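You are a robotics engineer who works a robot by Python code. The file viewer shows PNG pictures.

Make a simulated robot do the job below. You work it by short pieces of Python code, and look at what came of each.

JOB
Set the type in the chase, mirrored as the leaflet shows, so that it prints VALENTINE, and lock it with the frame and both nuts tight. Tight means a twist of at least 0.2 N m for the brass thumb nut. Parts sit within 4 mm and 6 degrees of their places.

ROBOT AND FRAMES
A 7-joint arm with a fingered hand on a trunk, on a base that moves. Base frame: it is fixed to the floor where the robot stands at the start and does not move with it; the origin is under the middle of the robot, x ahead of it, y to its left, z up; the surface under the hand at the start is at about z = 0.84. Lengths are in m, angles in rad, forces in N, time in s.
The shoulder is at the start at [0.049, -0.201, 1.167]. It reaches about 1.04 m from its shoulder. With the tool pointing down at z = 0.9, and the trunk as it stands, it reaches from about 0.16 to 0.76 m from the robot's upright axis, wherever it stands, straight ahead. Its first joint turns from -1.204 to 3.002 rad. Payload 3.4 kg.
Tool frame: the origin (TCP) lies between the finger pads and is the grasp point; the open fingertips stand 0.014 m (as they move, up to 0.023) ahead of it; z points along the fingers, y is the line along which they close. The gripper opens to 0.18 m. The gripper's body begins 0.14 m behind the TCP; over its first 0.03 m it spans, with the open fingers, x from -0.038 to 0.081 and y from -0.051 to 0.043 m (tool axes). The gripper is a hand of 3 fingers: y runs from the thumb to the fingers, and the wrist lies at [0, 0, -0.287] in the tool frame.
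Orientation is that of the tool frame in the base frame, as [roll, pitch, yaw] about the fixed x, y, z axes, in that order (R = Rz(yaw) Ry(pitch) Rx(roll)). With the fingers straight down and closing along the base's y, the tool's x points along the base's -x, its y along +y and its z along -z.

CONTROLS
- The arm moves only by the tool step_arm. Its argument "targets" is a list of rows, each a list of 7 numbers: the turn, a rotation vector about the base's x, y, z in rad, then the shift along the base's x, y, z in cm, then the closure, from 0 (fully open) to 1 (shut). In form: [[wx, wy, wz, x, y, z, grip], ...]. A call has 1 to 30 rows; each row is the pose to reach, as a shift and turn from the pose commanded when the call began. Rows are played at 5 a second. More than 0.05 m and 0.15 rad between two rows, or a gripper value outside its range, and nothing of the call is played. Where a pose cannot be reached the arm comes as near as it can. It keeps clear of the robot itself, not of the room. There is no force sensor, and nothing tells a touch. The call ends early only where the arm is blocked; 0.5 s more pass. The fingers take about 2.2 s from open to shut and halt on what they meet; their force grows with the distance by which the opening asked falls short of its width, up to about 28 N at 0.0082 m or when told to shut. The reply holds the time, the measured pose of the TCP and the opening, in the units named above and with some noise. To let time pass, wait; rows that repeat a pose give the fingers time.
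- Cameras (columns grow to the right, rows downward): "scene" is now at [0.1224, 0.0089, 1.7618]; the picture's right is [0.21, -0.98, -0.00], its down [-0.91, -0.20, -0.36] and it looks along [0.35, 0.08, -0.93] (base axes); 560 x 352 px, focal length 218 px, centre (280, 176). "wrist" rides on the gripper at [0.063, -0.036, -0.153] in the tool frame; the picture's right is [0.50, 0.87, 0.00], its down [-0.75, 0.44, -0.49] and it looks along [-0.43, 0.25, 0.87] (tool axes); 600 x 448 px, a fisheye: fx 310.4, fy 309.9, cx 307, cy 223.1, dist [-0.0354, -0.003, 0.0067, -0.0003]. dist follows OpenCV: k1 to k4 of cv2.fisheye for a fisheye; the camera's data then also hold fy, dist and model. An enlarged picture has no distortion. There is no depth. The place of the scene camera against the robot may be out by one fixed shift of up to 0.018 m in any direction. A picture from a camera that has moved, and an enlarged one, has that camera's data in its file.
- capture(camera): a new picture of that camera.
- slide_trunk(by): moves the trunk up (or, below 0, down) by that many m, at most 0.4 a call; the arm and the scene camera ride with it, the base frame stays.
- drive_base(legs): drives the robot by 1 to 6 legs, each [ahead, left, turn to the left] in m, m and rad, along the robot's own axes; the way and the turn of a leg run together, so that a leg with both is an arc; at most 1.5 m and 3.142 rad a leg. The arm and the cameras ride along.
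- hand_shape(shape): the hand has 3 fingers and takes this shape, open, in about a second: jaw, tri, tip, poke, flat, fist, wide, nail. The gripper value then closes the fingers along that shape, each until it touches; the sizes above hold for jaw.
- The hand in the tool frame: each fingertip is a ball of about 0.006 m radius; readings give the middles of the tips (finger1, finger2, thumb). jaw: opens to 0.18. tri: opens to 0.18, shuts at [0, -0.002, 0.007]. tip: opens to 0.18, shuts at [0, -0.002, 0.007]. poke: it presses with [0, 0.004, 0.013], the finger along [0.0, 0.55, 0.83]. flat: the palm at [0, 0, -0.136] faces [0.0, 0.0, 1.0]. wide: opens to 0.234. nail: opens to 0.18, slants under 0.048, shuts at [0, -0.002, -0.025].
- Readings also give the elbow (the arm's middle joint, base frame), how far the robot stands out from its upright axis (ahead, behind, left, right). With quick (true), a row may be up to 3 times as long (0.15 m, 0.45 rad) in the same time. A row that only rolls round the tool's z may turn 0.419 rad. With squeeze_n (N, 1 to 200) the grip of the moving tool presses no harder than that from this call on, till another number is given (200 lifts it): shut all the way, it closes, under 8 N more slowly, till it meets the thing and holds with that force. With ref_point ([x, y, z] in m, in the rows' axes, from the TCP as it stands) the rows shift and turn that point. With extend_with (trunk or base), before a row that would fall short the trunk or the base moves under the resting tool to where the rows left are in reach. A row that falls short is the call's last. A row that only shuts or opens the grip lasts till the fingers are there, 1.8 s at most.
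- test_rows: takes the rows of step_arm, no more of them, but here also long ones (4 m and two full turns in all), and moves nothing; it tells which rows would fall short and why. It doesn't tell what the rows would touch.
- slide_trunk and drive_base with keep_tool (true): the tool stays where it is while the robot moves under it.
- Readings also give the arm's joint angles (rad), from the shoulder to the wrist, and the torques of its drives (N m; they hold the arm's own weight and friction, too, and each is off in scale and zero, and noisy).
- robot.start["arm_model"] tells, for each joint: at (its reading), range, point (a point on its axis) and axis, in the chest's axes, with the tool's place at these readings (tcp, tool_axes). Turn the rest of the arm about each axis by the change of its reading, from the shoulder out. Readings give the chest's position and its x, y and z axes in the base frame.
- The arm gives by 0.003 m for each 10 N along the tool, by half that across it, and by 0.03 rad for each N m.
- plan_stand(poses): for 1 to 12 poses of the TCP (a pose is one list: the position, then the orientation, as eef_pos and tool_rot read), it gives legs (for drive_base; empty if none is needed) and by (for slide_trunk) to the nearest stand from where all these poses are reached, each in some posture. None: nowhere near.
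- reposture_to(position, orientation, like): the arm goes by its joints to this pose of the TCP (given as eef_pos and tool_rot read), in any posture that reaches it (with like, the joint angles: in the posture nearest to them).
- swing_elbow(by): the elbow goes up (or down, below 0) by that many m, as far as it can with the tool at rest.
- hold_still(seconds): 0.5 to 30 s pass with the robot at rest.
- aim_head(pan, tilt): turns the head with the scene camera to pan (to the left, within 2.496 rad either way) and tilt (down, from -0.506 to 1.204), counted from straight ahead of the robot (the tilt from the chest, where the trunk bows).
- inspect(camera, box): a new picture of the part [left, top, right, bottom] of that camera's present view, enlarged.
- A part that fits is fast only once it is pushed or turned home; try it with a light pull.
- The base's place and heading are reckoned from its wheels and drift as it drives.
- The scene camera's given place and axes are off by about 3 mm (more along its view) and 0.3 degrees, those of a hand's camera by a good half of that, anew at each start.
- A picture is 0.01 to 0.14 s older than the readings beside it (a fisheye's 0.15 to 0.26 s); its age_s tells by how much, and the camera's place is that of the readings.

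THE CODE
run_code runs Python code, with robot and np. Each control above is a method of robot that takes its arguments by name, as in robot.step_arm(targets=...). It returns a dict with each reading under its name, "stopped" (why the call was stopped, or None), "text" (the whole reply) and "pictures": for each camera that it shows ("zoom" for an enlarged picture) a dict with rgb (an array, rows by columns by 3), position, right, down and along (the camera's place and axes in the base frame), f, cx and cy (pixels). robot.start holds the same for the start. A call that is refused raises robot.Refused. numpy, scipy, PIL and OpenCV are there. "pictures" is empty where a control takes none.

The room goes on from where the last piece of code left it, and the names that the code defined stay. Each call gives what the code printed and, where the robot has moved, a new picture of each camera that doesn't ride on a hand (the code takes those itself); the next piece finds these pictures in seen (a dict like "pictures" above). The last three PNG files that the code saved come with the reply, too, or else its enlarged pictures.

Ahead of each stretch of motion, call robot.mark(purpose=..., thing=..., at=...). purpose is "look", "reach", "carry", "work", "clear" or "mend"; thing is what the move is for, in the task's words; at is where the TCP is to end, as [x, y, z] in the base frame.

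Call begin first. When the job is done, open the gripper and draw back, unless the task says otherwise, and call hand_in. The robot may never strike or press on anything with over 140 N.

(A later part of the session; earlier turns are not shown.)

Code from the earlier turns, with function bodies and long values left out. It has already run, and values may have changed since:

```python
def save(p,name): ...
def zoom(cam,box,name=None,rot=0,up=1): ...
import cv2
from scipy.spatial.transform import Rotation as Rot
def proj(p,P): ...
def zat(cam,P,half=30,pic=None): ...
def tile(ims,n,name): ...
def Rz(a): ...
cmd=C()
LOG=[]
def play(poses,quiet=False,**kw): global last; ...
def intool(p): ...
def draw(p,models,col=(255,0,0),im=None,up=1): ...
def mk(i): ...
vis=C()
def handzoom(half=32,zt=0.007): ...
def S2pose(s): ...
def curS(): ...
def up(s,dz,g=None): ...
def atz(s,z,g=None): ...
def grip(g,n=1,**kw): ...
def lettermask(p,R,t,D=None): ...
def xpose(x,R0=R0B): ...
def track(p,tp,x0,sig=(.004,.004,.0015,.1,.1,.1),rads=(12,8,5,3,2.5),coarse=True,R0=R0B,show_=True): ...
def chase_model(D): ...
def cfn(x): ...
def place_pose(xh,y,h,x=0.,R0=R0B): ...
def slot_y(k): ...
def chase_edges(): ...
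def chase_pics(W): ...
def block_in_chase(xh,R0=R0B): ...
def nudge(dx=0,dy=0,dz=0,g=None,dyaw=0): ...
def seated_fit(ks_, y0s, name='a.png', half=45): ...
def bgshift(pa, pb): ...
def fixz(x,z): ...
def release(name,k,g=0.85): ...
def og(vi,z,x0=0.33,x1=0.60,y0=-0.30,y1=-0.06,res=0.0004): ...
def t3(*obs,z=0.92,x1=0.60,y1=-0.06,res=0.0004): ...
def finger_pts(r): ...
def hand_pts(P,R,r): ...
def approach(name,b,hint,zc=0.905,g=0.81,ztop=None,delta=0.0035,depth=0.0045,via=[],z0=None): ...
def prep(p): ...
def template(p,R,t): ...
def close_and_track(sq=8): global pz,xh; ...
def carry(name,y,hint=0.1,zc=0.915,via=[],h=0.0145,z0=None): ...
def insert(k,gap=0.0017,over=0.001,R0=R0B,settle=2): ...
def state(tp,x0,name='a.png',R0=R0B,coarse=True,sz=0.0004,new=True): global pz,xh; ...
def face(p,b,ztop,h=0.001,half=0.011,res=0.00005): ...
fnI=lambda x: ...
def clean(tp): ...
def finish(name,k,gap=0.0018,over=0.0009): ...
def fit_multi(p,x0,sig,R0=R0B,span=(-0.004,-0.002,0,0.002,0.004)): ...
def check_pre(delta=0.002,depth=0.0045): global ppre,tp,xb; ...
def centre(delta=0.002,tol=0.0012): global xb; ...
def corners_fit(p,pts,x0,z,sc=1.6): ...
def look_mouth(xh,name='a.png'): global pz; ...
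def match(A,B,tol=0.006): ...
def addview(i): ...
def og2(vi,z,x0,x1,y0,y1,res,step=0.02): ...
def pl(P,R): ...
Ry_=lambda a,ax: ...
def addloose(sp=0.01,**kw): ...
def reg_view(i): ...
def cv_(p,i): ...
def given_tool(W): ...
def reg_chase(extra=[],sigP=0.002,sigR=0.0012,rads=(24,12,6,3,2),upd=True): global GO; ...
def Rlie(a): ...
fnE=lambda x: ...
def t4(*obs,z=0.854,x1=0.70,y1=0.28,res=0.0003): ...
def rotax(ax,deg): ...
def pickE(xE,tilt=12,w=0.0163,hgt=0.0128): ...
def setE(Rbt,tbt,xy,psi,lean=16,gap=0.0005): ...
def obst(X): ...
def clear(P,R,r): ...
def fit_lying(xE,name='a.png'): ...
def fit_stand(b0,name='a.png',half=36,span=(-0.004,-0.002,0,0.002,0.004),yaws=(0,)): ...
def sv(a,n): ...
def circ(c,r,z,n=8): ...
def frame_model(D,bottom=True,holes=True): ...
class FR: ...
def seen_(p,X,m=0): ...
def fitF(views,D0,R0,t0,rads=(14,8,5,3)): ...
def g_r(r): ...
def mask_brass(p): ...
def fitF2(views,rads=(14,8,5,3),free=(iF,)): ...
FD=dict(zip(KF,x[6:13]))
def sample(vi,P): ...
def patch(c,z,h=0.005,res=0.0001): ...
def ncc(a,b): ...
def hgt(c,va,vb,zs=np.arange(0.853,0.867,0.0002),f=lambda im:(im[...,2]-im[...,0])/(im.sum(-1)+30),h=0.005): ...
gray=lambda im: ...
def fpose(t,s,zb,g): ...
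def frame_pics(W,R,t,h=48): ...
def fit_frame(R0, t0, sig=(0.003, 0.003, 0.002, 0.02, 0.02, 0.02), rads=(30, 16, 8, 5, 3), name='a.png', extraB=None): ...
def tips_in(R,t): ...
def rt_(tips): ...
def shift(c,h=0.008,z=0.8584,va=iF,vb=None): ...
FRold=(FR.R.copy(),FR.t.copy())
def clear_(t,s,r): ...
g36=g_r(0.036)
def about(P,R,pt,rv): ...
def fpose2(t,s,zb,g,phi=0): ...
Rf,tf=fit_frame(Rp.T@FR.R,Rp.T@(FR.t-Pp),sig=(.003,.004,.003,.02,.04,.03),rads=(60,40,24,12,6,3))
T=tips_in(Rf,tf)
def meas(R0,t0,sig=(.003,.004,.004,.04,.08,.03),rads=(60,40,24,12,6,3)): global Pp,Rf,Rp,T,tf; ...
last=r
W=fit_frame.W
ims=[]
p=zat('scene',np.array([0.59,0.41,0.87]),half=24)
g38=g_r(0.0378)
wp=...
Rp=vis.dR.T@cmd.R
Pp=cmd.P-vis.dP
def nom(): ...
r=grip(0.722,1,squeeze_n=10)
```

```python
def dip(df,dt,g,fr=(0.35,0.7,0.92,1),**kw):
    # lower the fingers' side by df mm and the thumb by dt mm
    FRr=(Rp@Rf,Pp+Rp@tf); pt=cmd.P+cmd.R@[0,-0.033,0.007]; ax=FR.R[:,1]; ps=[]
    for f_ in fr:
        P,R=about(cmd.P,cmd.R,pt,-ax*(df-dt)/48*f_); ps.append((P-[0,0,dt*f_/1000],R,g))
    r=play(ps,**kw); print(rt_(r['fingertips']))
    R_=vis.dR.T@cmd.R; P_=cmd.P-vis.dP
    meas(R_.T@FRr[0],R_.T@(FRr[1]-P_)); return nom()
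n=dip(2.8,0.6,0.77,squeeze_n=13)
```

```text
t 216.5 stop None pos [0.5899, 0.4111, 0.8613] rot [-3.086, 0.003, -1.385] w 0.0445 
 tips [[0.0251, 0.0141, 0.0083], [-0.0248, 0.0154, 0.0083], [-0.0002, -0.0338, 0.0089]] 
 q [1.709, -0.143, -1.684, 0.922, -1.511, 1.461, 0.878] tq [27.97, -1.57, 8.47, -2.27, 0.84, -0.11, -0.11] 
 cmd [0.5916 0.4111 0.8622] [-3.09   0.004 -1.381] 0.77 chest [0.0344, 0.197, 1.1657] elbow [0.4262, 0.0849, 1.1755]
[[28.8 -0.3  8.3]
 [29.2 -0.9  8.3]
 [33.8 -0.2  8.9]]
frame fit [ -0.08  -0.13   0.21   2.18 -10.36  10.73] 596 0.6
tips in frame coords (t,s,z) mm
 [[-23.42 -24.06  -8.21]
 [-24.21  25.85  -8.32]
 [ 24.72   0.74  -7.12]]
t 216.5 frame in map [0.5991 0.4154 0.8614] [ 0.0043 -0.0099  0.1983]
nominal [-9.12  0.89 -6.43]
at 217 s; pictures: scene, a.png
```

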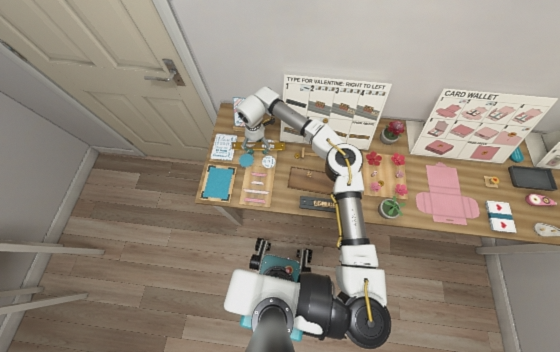

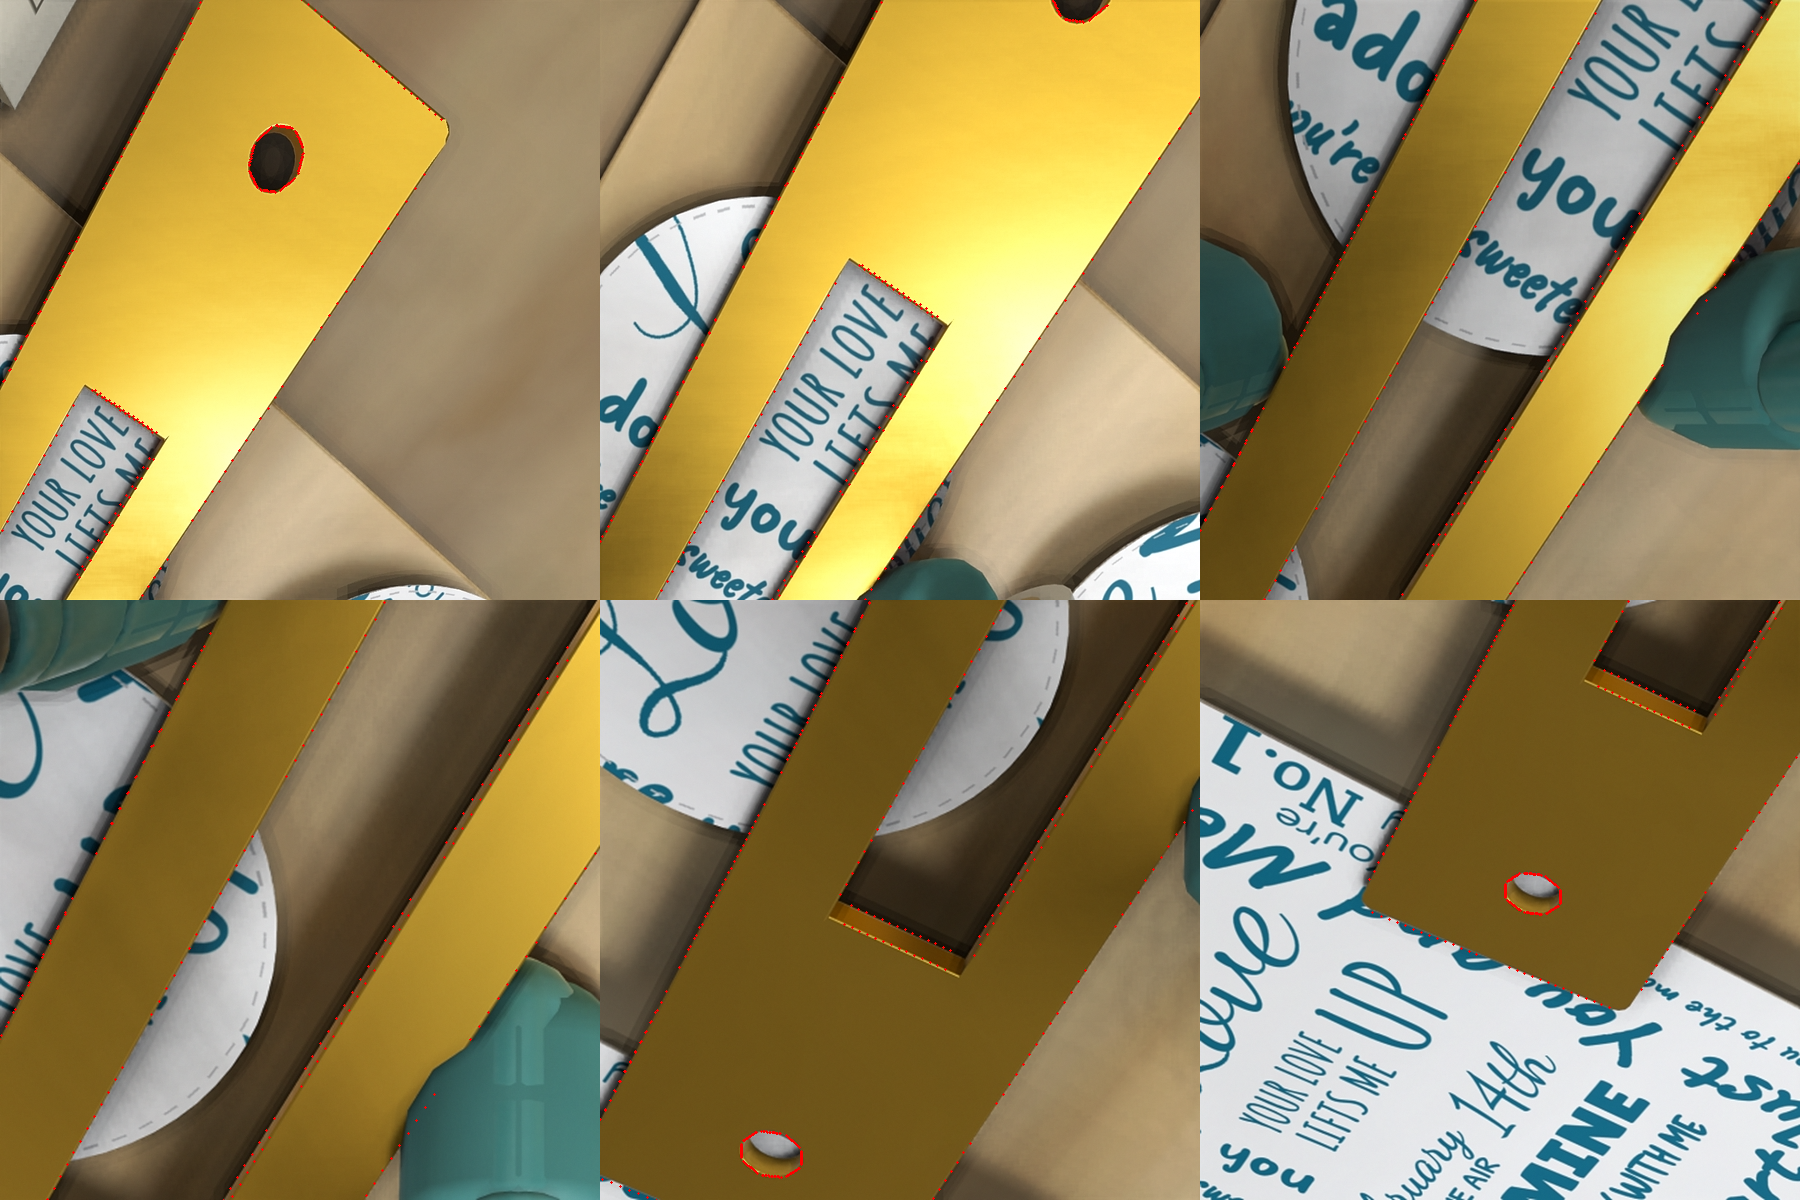

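```python
def tipzoom(name='a.png',half=36):
    W=robot.capture(camera='wrist')['pictures']['wrist']; ims=[]
    for tp in last['fingertips']:
        u,v=proj(intool(W),np.array(tp)); p=intool(zoom('wrist',[int(u-half),int(v-half),int(u+half),int(v+half)]))
        im=draw(p,[(*frame_model(FD),Rf,tf)]); c=proj(p,np.array(tp)); rr=np.linalg.norm(proj(p,np.array(tp)+0.0062*p['right'])-c)
        cv2.circle(im,tuple(int(k) for k in c),int(rr),(255,255,255),1); ims.append(im)
    tile(ims,3,name); return W
W=tipzoom(); print({k:v for k,v in W.items() if k in('age_s',)})
sv(cv2.resize(np.array(W['rgb']).astype(np.uint8),None,fx=2,fy=2),'b.png')
print(last['text'])
print(robot.start['text'])
```

```text
{'age_s': 0.236}
time_s: 216.5
eef_pos: [0.5899, 0.4111, 0.8613]
tool_rot: [-3.086, 0.003, -1.385]
width: 0.0445
shape: jaw
fingertips: [[0.0251, 0.0141, 0.0083], [-0.0248, 0.0154, 0.0083], [-0.0002, -0.0338, 0.0089]]
joint angles: [1.709, -0.143, -1.684, 0.922, -1.511, 1.461, 0.878]
joint torques: [27.97, -1.57, 8.47, -2.27, 0.84, -0.11, -0.11]
elbow: [0.4262, 0.0849, 1.1755]
joints allow a turn about the tool's z of: [2.094, -3.84]
trunk travel left (down, up): [-0.276, 0.266]
robot x, y, heading: [0.0016, 0.2002, 0.005]
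stands out: [0.68, 0.262, 0.274, 0.269]
chest position: [0.0344, 0.197, 1.1657]
chest axes: [[0.9947, 0.0012, -0.1026], [-0.0011, 1.0, 0.0008], [0.1026, -0.0007, 0.9947]]
head pan, tilt: [0.216, 1.201]
time_s: 0.0
eef_pos: [0.4427, 0.0305, 1.0973]
tool_rot: [3.138, -0.002, -3.142]
width: 0.1802
shape: jaw
fingertips: [[0.083, 0.0482, 0.0074], [-0.0831, 0.0482, 0.0068], [-0.0001, -0.0963, 0.0069]]
joint angles: [1.894, 0.339, -1.283, 1.646, -1.319, 1.909, 2.953]
joint torques: [24.38, -1.58, 9.43, -2.85, 0.91, 0.04, -0.07]
elbow: [0.4108, -0.3024, 1.2571]
trunk travel left (down, up): [-0.275, 0.267]
robot x, y, heading: [-0.0, -0.0005, 0.0]
stands out: [0.553, 0.256, 0.239, 0.377]
chest position: [0.0337, -0.0028, 1.1672]
chest axes: [[0.995, 0.0003, -0.0994], [0.0, 1.0, 0.0026], [0.0994, -0.0025, 0.995]]
head pan, tilt: [0.216, 1.201]
at 217 s; pictures: a.png, b.png
```

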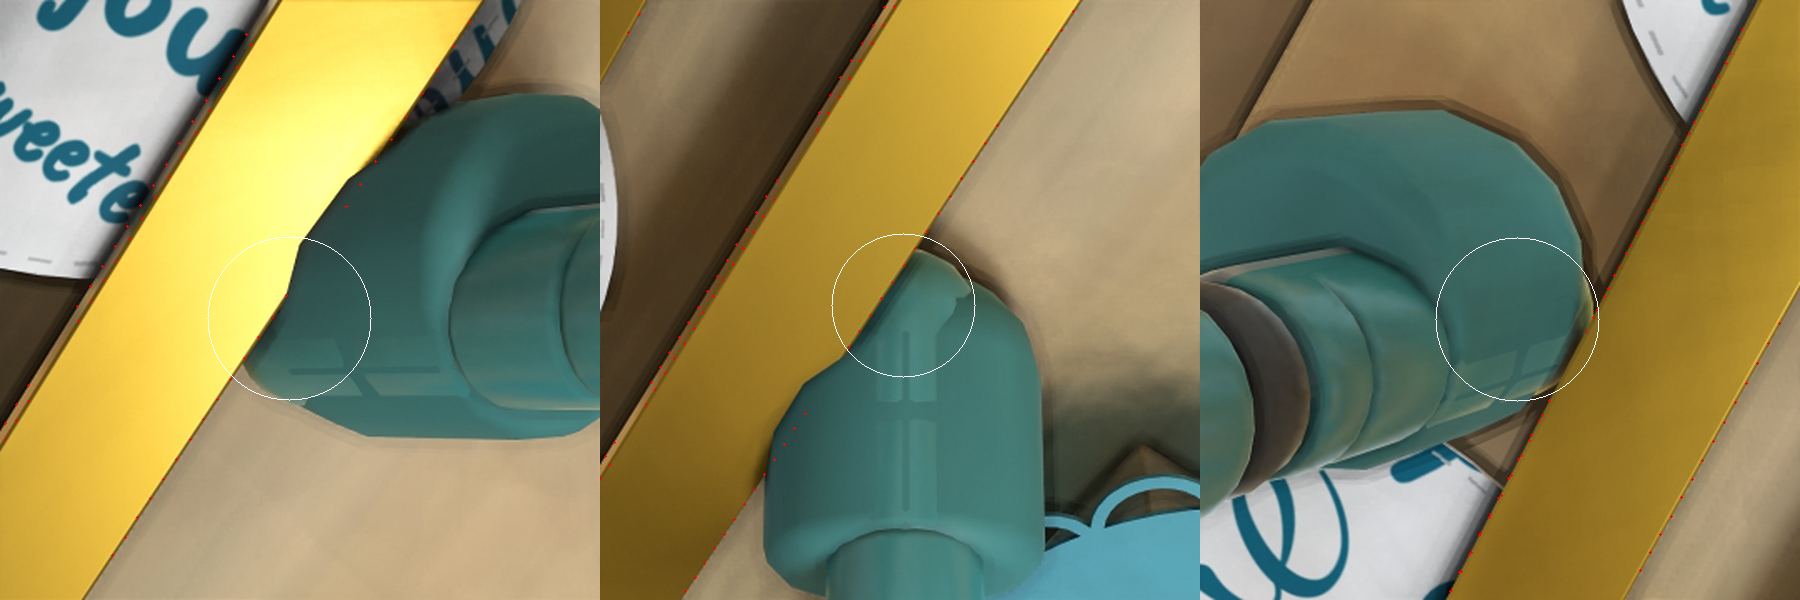

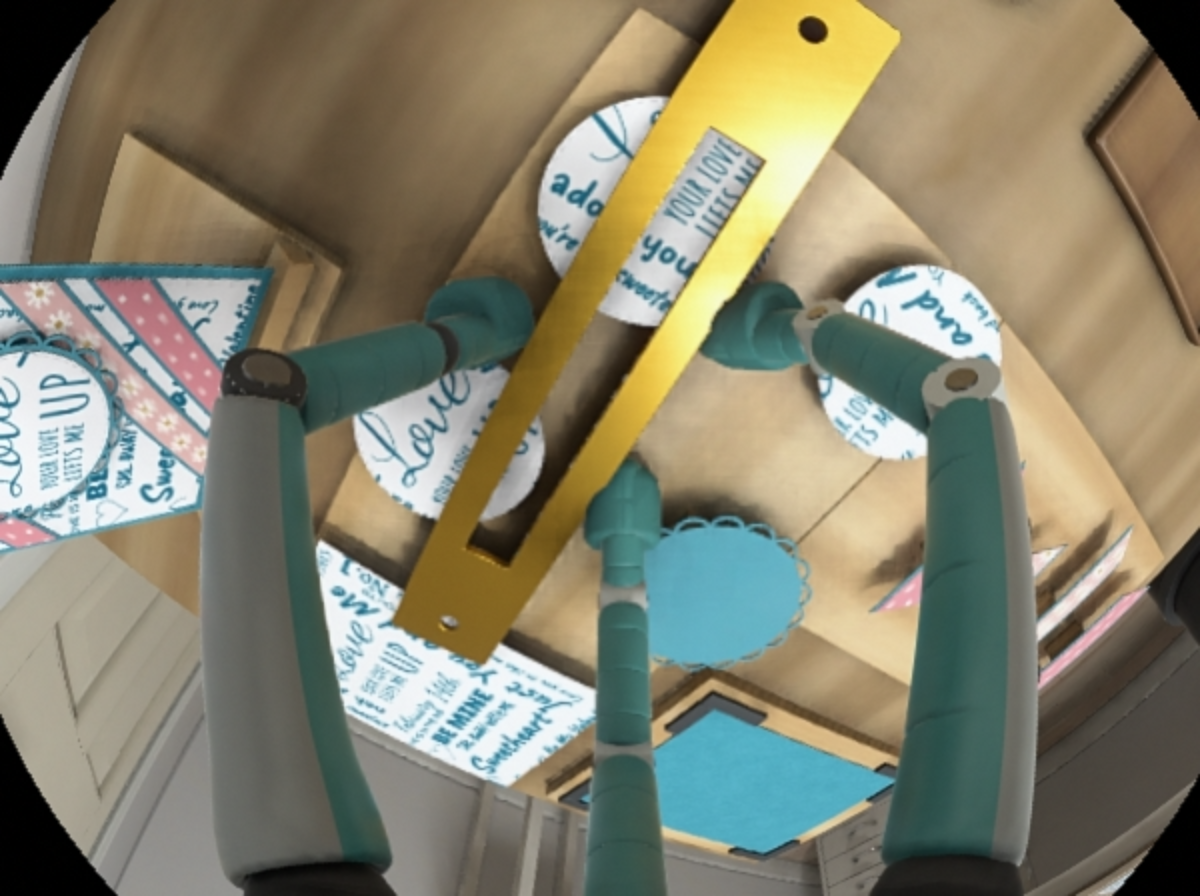

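```python
r=grip(0.77,2,squeeze_n=3); print(rt_(r['fingertips']))
meas(Rf,tf+Rf@[0,0,0.001],sig=(.003,.004,.005,.05,.15,.03)); n=nom()
W=tipzoom('b.png')
```

```text
t 217.6 stop None pos [0.5888, 0.4128, 0.8612] rot [-3.086, 0.003, -1.385] w 0.0424 
 tips [[0.0231, 0.016, 0.0081], [-0.0243, 0.0154, 0.008], [0.0005, -0.0302, 0.0075]] 
 q [1.707, -0.143, -1.684, 0.922, -1.511, 1.459, 0.878] tq [29.63, -1.95, 9.07, -1.65, 1.0, -0.03, -0.09] 
 cmd [0.5916 0.4111 0.8622] [-3.09   0.004 -1.381] 0.77 chest [0.0346, 0.1971, 1.1657] elbow [0.4235, 0.0815, 1.1752]
[[28.   2.3  8.1]
 [28.7 -1.2  8. ]
 [30.2  0.5  7.5]]
frame fit [ -2.1    0.24   0.42   3.49 -15.06 -14.87] 600 0.71
tips in frame coords (t,s,z) mm
 [[-23.02 -22.66  -9.07]
 [-22.64  24.74  -9.18]
 [ 23.06   0.16  -7.61]]
t 217.6 frame in map [0.5969 0.4152 0.8628] [ 0.0081 -0.0248  0.1834]
nominal [-7.15  0.52 -7.75]
at 218 s; pictures: scene, a.png, b.png
```

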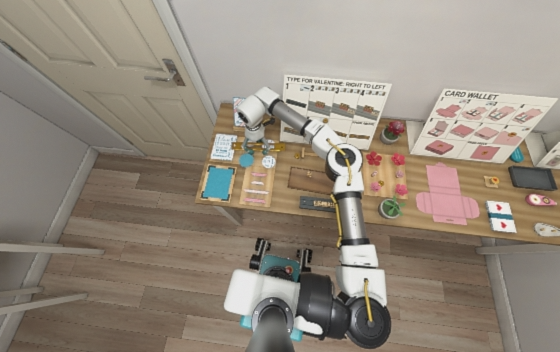

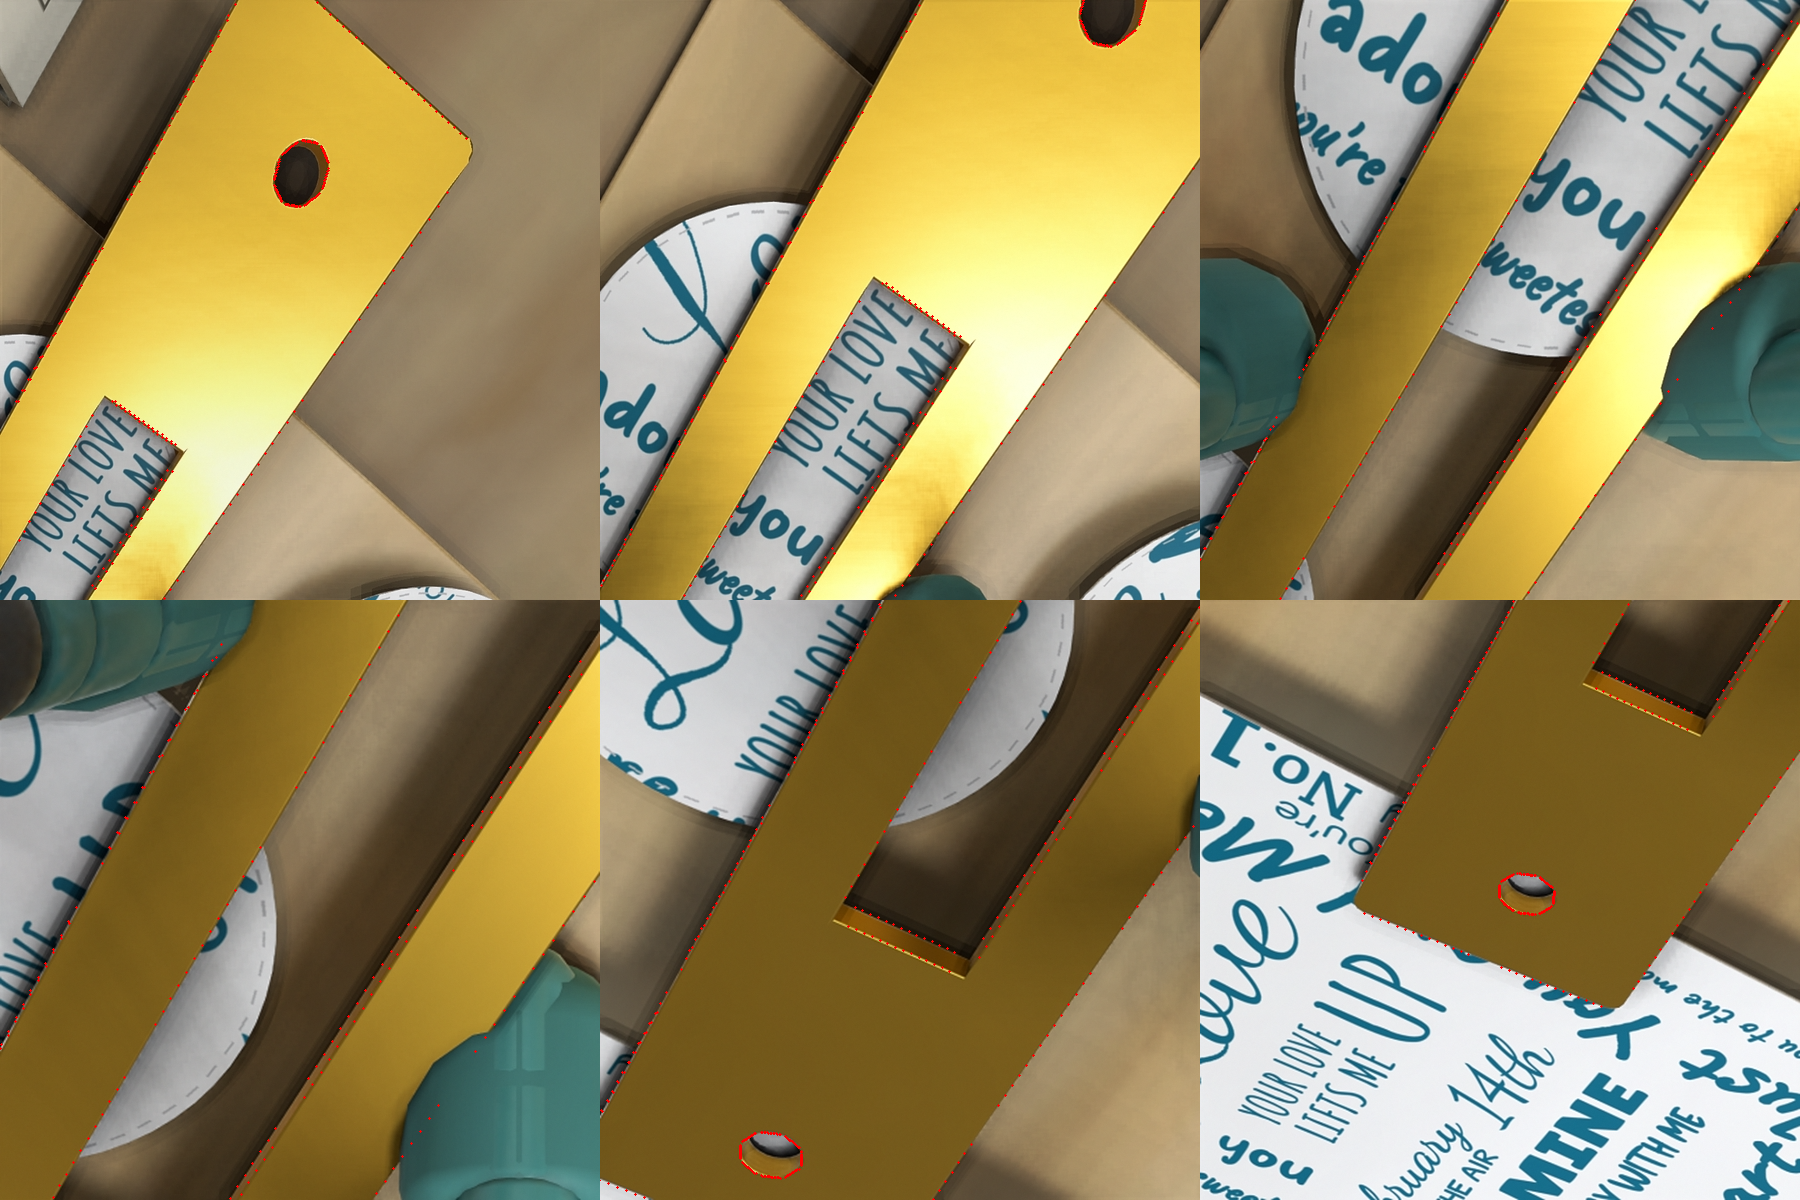

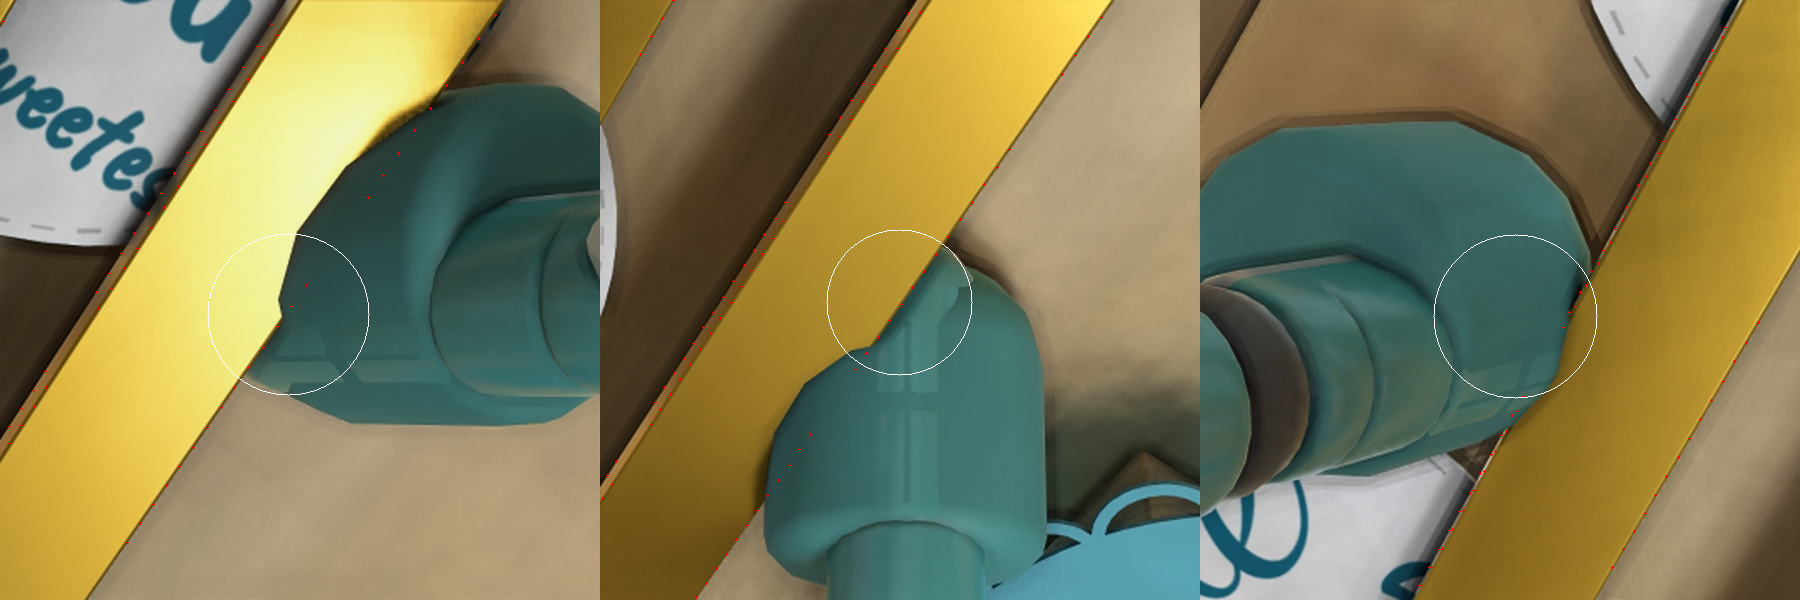

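```python
robot.mark(purpose='carry',thing='frame',at=[0.382,0.046,0.873])
s0=curS(); ps=[S2pose(up(s0,dz)) for dz in (0.002,0.005,0.0075,0.008,0.008)]
r=play(ps); print(rt_(r['fingertips']))
meas(Rf,tf,sig=(.003,.004,.005,.05,.15,.03)); n=nom()
r=robot.hold_still(seconds=1.0); last=r; print(rt_(r['fingertips']),r['width'])
meas(Rf,tf,sig=(.003,.004,.005,.05,.15,.03)); n=nom()
```

```text
t 219.0 stop None pos [0.5896, 0.4129, 0.8692] rot [-3.086, 0.005, -1.385] w 0.0427 
 tips [[0.023, 0.0129, 0.0072], [-0.0237, 0.0145, 0.0073], [0.0001, -0.0275, 0.0062]] 
 q [1.719, -0.141, -1.679, 0.923, -1.504, 1.47, 0.878] tq [28.61, -1.18, 8.29, -2.04, 0.97, 0.07, -0.11] 
 cmd [0.5916 0.4111 0.8702] [-3.09   0.004 -1.381] 0.77 chest [0.0345, 0.1971, 1.1657] elbow [0.4266, 0.0801, 1.1783]
[[26.4 -0.3  7.2]
 [27.8 -0.7  7.3]
 [27.5  0.1  6.2]]
frame fit [   2.31    1.07    1.21   -1.94 -538.56   28.65] 590 0.67
tips in frame coords (t,s,z) mm
 [[-24.53 -22.93   3.54]
 [-24.97  23.8    3.9 ]
 [ 11.55  -0.94 -15.75]]
t 219.0 frame in map [0.599  0.4167 0.8721] [-0.0023 -0.5635  0.2113]
nominal [-12.73  -0.22  -2.84]
[[26.   0.4  7.1]
 [27.8 -0.7  7.3]
 [27.5  0.4  6.8]] 0.0421
frame fit [-0.42  0.02 -0.28 -2.   29.57 -3.53] 602 0.64
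tips in frame coords (t,s,z) mm
 [[-24.42 -22.33   3.34]
 [-24.75  23.69   3.5 ]
 [ 12.14  -1.18 -15.63]]
t 220.2 frame in map [0.5988 0.4167 0.8716] [-0.0021 -0.534   0.2071]
nominal [-12.23  -0.28  -2.92]
at 220 s; pictures: scene, a.png
```

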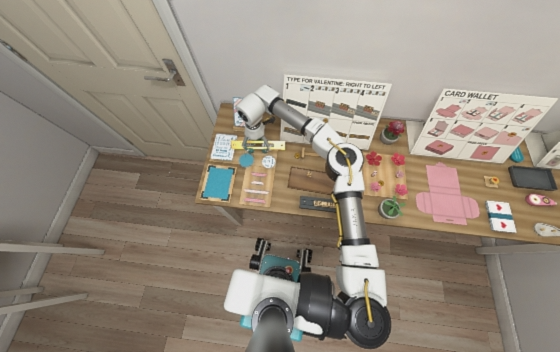

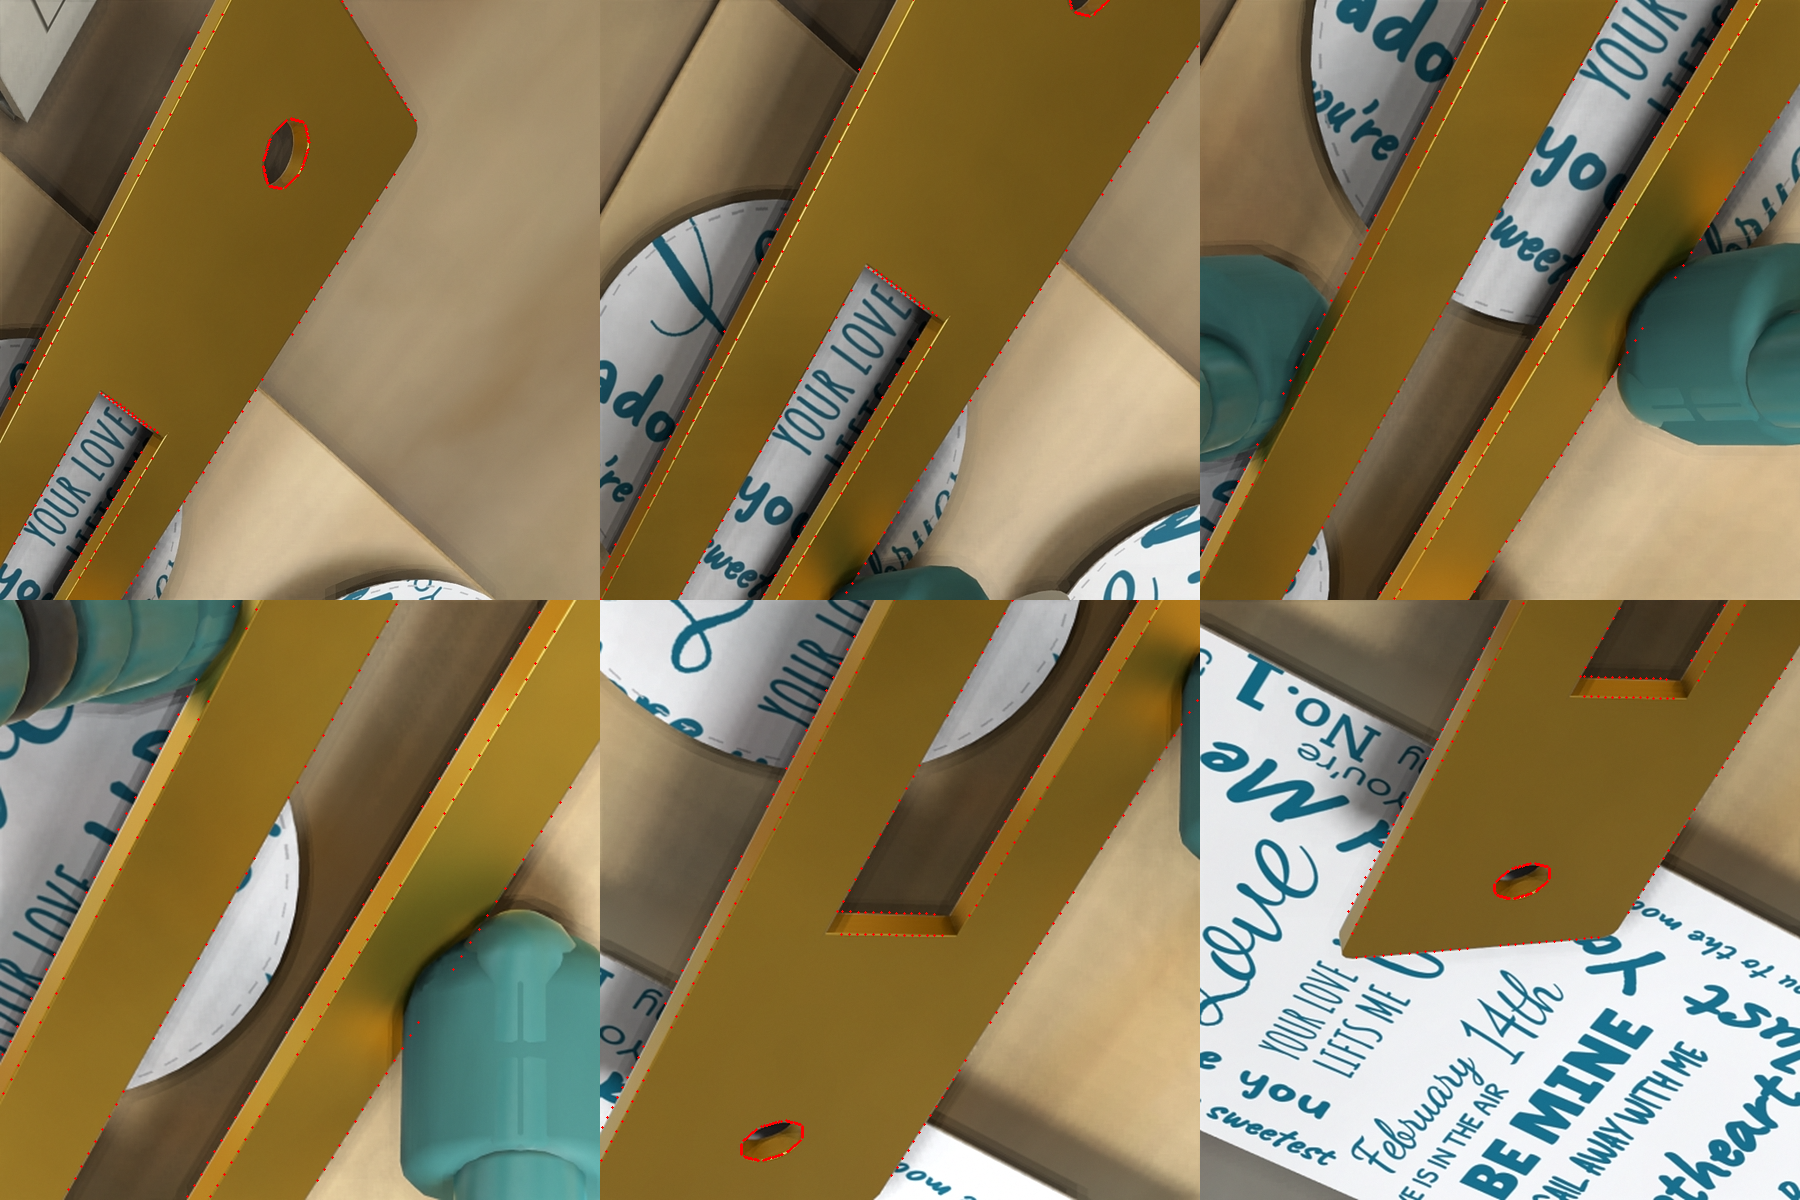

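```python
robot.mark(purpose='mend',thing='frame',at=[0.589,0.412,0.863])
FR.R=Rz(0.188)@Rot.from_euler('xyz',[0.003,0,0]).as_matrix(); FR.t=np.array([0.5985,0.4158,0.8613])
sA=curS(); sB=fpose2(-9.2,0,-4.5,g36,0.0); ps=[]
for f_ in (0.05,0.2,0.45,0.75,0.95,1,1,1):
    s=sA+(sB-sA)*f_; s[6]=g36; ps.append(S2pose(s))
r=play(ps,squeeze_n=10); print(rt_(r['fingertips']))
Rp=vis.dR.T@cmd.R; Pp=cmd.P-vis.dP
meas(Rp.T@FR.R,Rp.T@(FR.t-Pp),sig=(.003,.004,.003,.02,.04,.03)); n=nom()
FR.R=Rp@Rf; FR.t=Pp+Rp@tf; print(((FR.t-FRold[1])@FRold[0]*1000).round(1),clear_(n[0],n[1],34.5))
```

```text
t 221.9 stop None pos [0.5887, 0.4112, 0.8637] rot [-3.13, 0.005, -1.388] w 0.0603 
 tips [[0.0308, 0.0181, 0.0072], [-0.0318, 0.0184, 0.0067], [-0.0001, -0.0359, 0.0072]] 
 q [1.7, -0.161, -1.676, 0.859, -1.484, 1.496, 0.833] tq [27.99, -1.97, 7.64, -1.67, 0.93, 0.0, -0.04] 
 cmd [0.5914 0.4107 0.8641] [-3.135  0.003 -1.381] 0.669 chest [0.0344, 0.1971, 1.1657] elbow [0.4247, 0.0903, 1.1741]
[[35.7  0.3  7.2]
 [36.7 -0.   6.7]
 [35.9 -0.1  7.2]]
frame fit [  0.38   0.13   0.1   -0.51   6.29 -11.79] 613 0.67
tips in frame coords (t,s,z) mm
 [[-27.28 -31.25  -4.99]
 [-28.32  31.34  -4.46]
 [ 26.35   0.28  -4.64]]
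t 221.9 frame in map [0.5988 0.416  0.8614] [0.0025 0.0063 0.1762]
nominal [-9.55 -0.24 -4.66]
[  8.7 -16.9   0.4] {'A': (11.0, 'scallop'), 'B': (2.1, 'd2'), 'T': (3.7, 'love')}
at 222 s; pictures: scene, a.png
```

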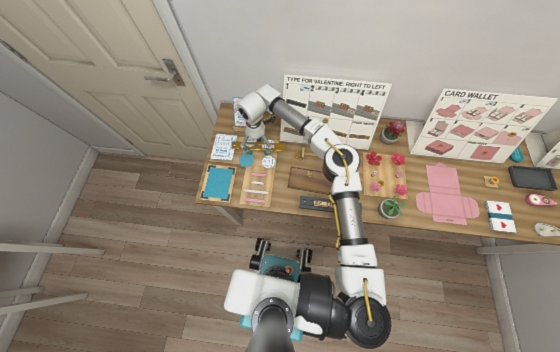

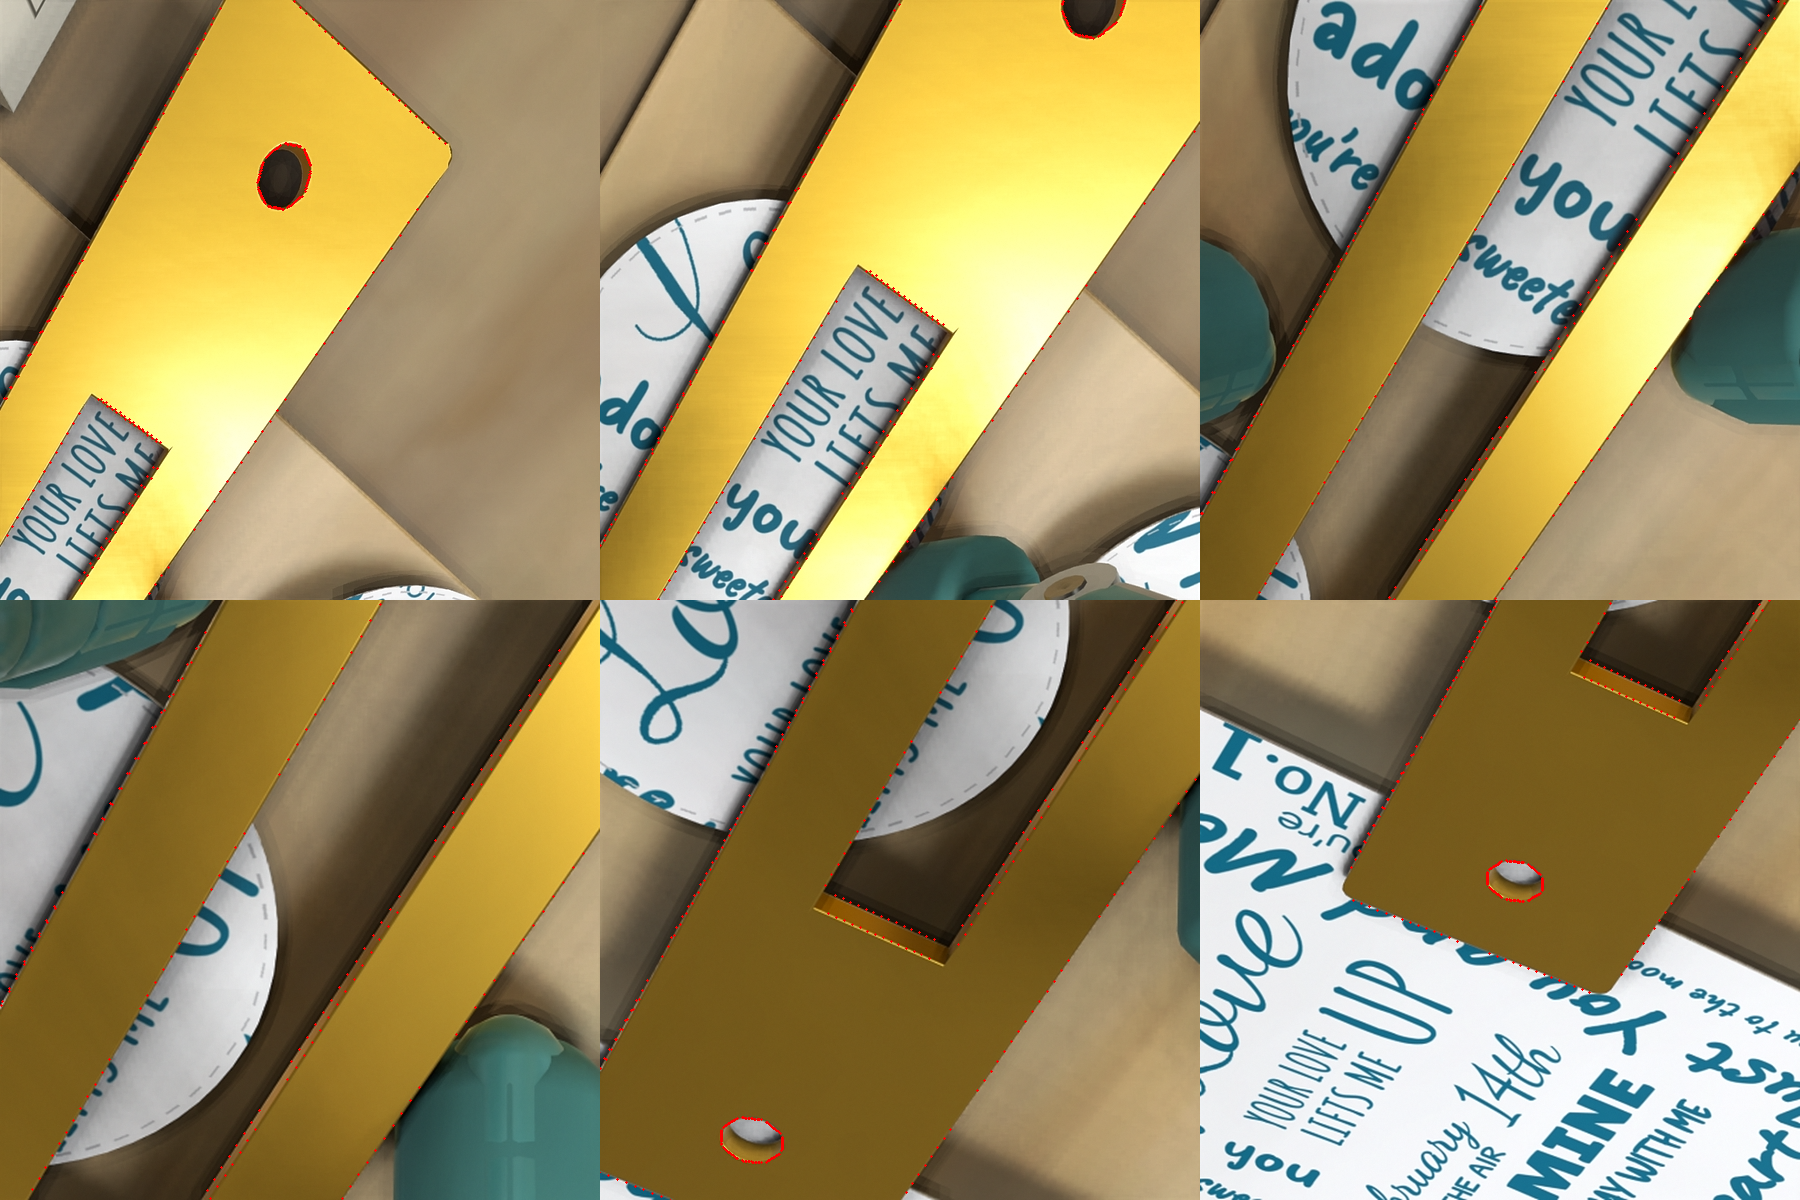

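```python
r=grip(0.722,1); print(rt_(r['fingertips']))
meas(Rf,tf,sig=(.003,.004,.003,.02,.06,.03)); n=nom()
if T[:,2].min()>-0.0052 and T[:,2].max()<-0.003 and np.abs(T[:,0]).max()<0.0262:
    r=grip(0.77,1); print(rt_(r['fingertips']))
    meas(Rf,tf,sig=(.003,.004,.003,.02,.06,.03)); n=nom()
W=tipzoom('b.png')
```

```text
t 223.2 stop None pos [0.5885, 0.4113, 0.8637] rot [-3.13, 0.005, -1.388] w 0.0499 
 tips [[0.0206, 0.0148, 0.0059], [-0.0222, 0.0159, 0.0065], [0.0005, -0.0348, 0.0068]] 
 q [1.7, -0.162, -1.676, 0.859, -1.484, 1.496, 0.833] tq [29.16, -1.48, 8.28, -2.09, 0.84, -0.02, -0.09] 
 cmd [0.5914 0.4107 0.8641] [-3.135  0.003 -1.381] 0.722 chest [0.0343, 0.1971, 1.1657] elbow [0.4247, 0.0903, 1.1741]
[[25.2  2.5  5.9]
 [27.2 -2.7  6.5]
 [34.8  0.5  6.8]]
frame fit [-0.6  -0.09  0.65  0.85 -8.96  3.24] 593 0.68
tips in frame coords (t,s,z) mm
 [[-23.62 -20.85  -4.09]
 [-25.09  21.94  -4.7 ]
 [ 25.81  -0.33  -5.13]]
t 223.2 frame in map [0.5983 0.4158 0.8621] [ 0.0033 -0.0027  0.1794]
nominal [-9.   -0.13 -5.23]
t 224.3 stop None pos [0.5889, 0.4115, 0.8638] rot [-3.13, 0.005, -1.388] w 0.0251 
 tips [[0.0109, 0.0062, 0.0049], [-0.0123, 0.0065, 0.0053], [-0.0008, -0.0165, 0.005]] 
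 q [1.7, -0.162, -1.676, 0.857, -1.484, 1.496, 0.833] tq [28.03, -2.06, 7.92, -1.93, 1.03, 0.01, -0.03] 
 cmd [0.5914 0.4107 0.8641] [-3.135  0.003 -1.381] 0.77 chest [0.0345, 0.1971, 1.1657] elbow [0.4252, 0.0929, 1.1718]
[[12.5 -0.1  4.9]
 [13.9  0.5  5.3]
 [16.5 -0.8  5. ]]
frame fit [  -1.89    0.8     1.53    1.06 -272.28  -29.5 ] 163 0.88
tips in frame coords (t,s,z) mm
 [[-13.61 -12.28  -0.96]
 [-14.88  10.89  -1.15]
 [  7.75   0.26  -7.16]]
t 224.3 frame in map [0.5963 0.4163 0.8636] [ 0.0088 -0.2748  0.1481]
nominal [-8.63 -1.17 -4.61]
at 224 s; pictures: scene, a.png, b.png
```

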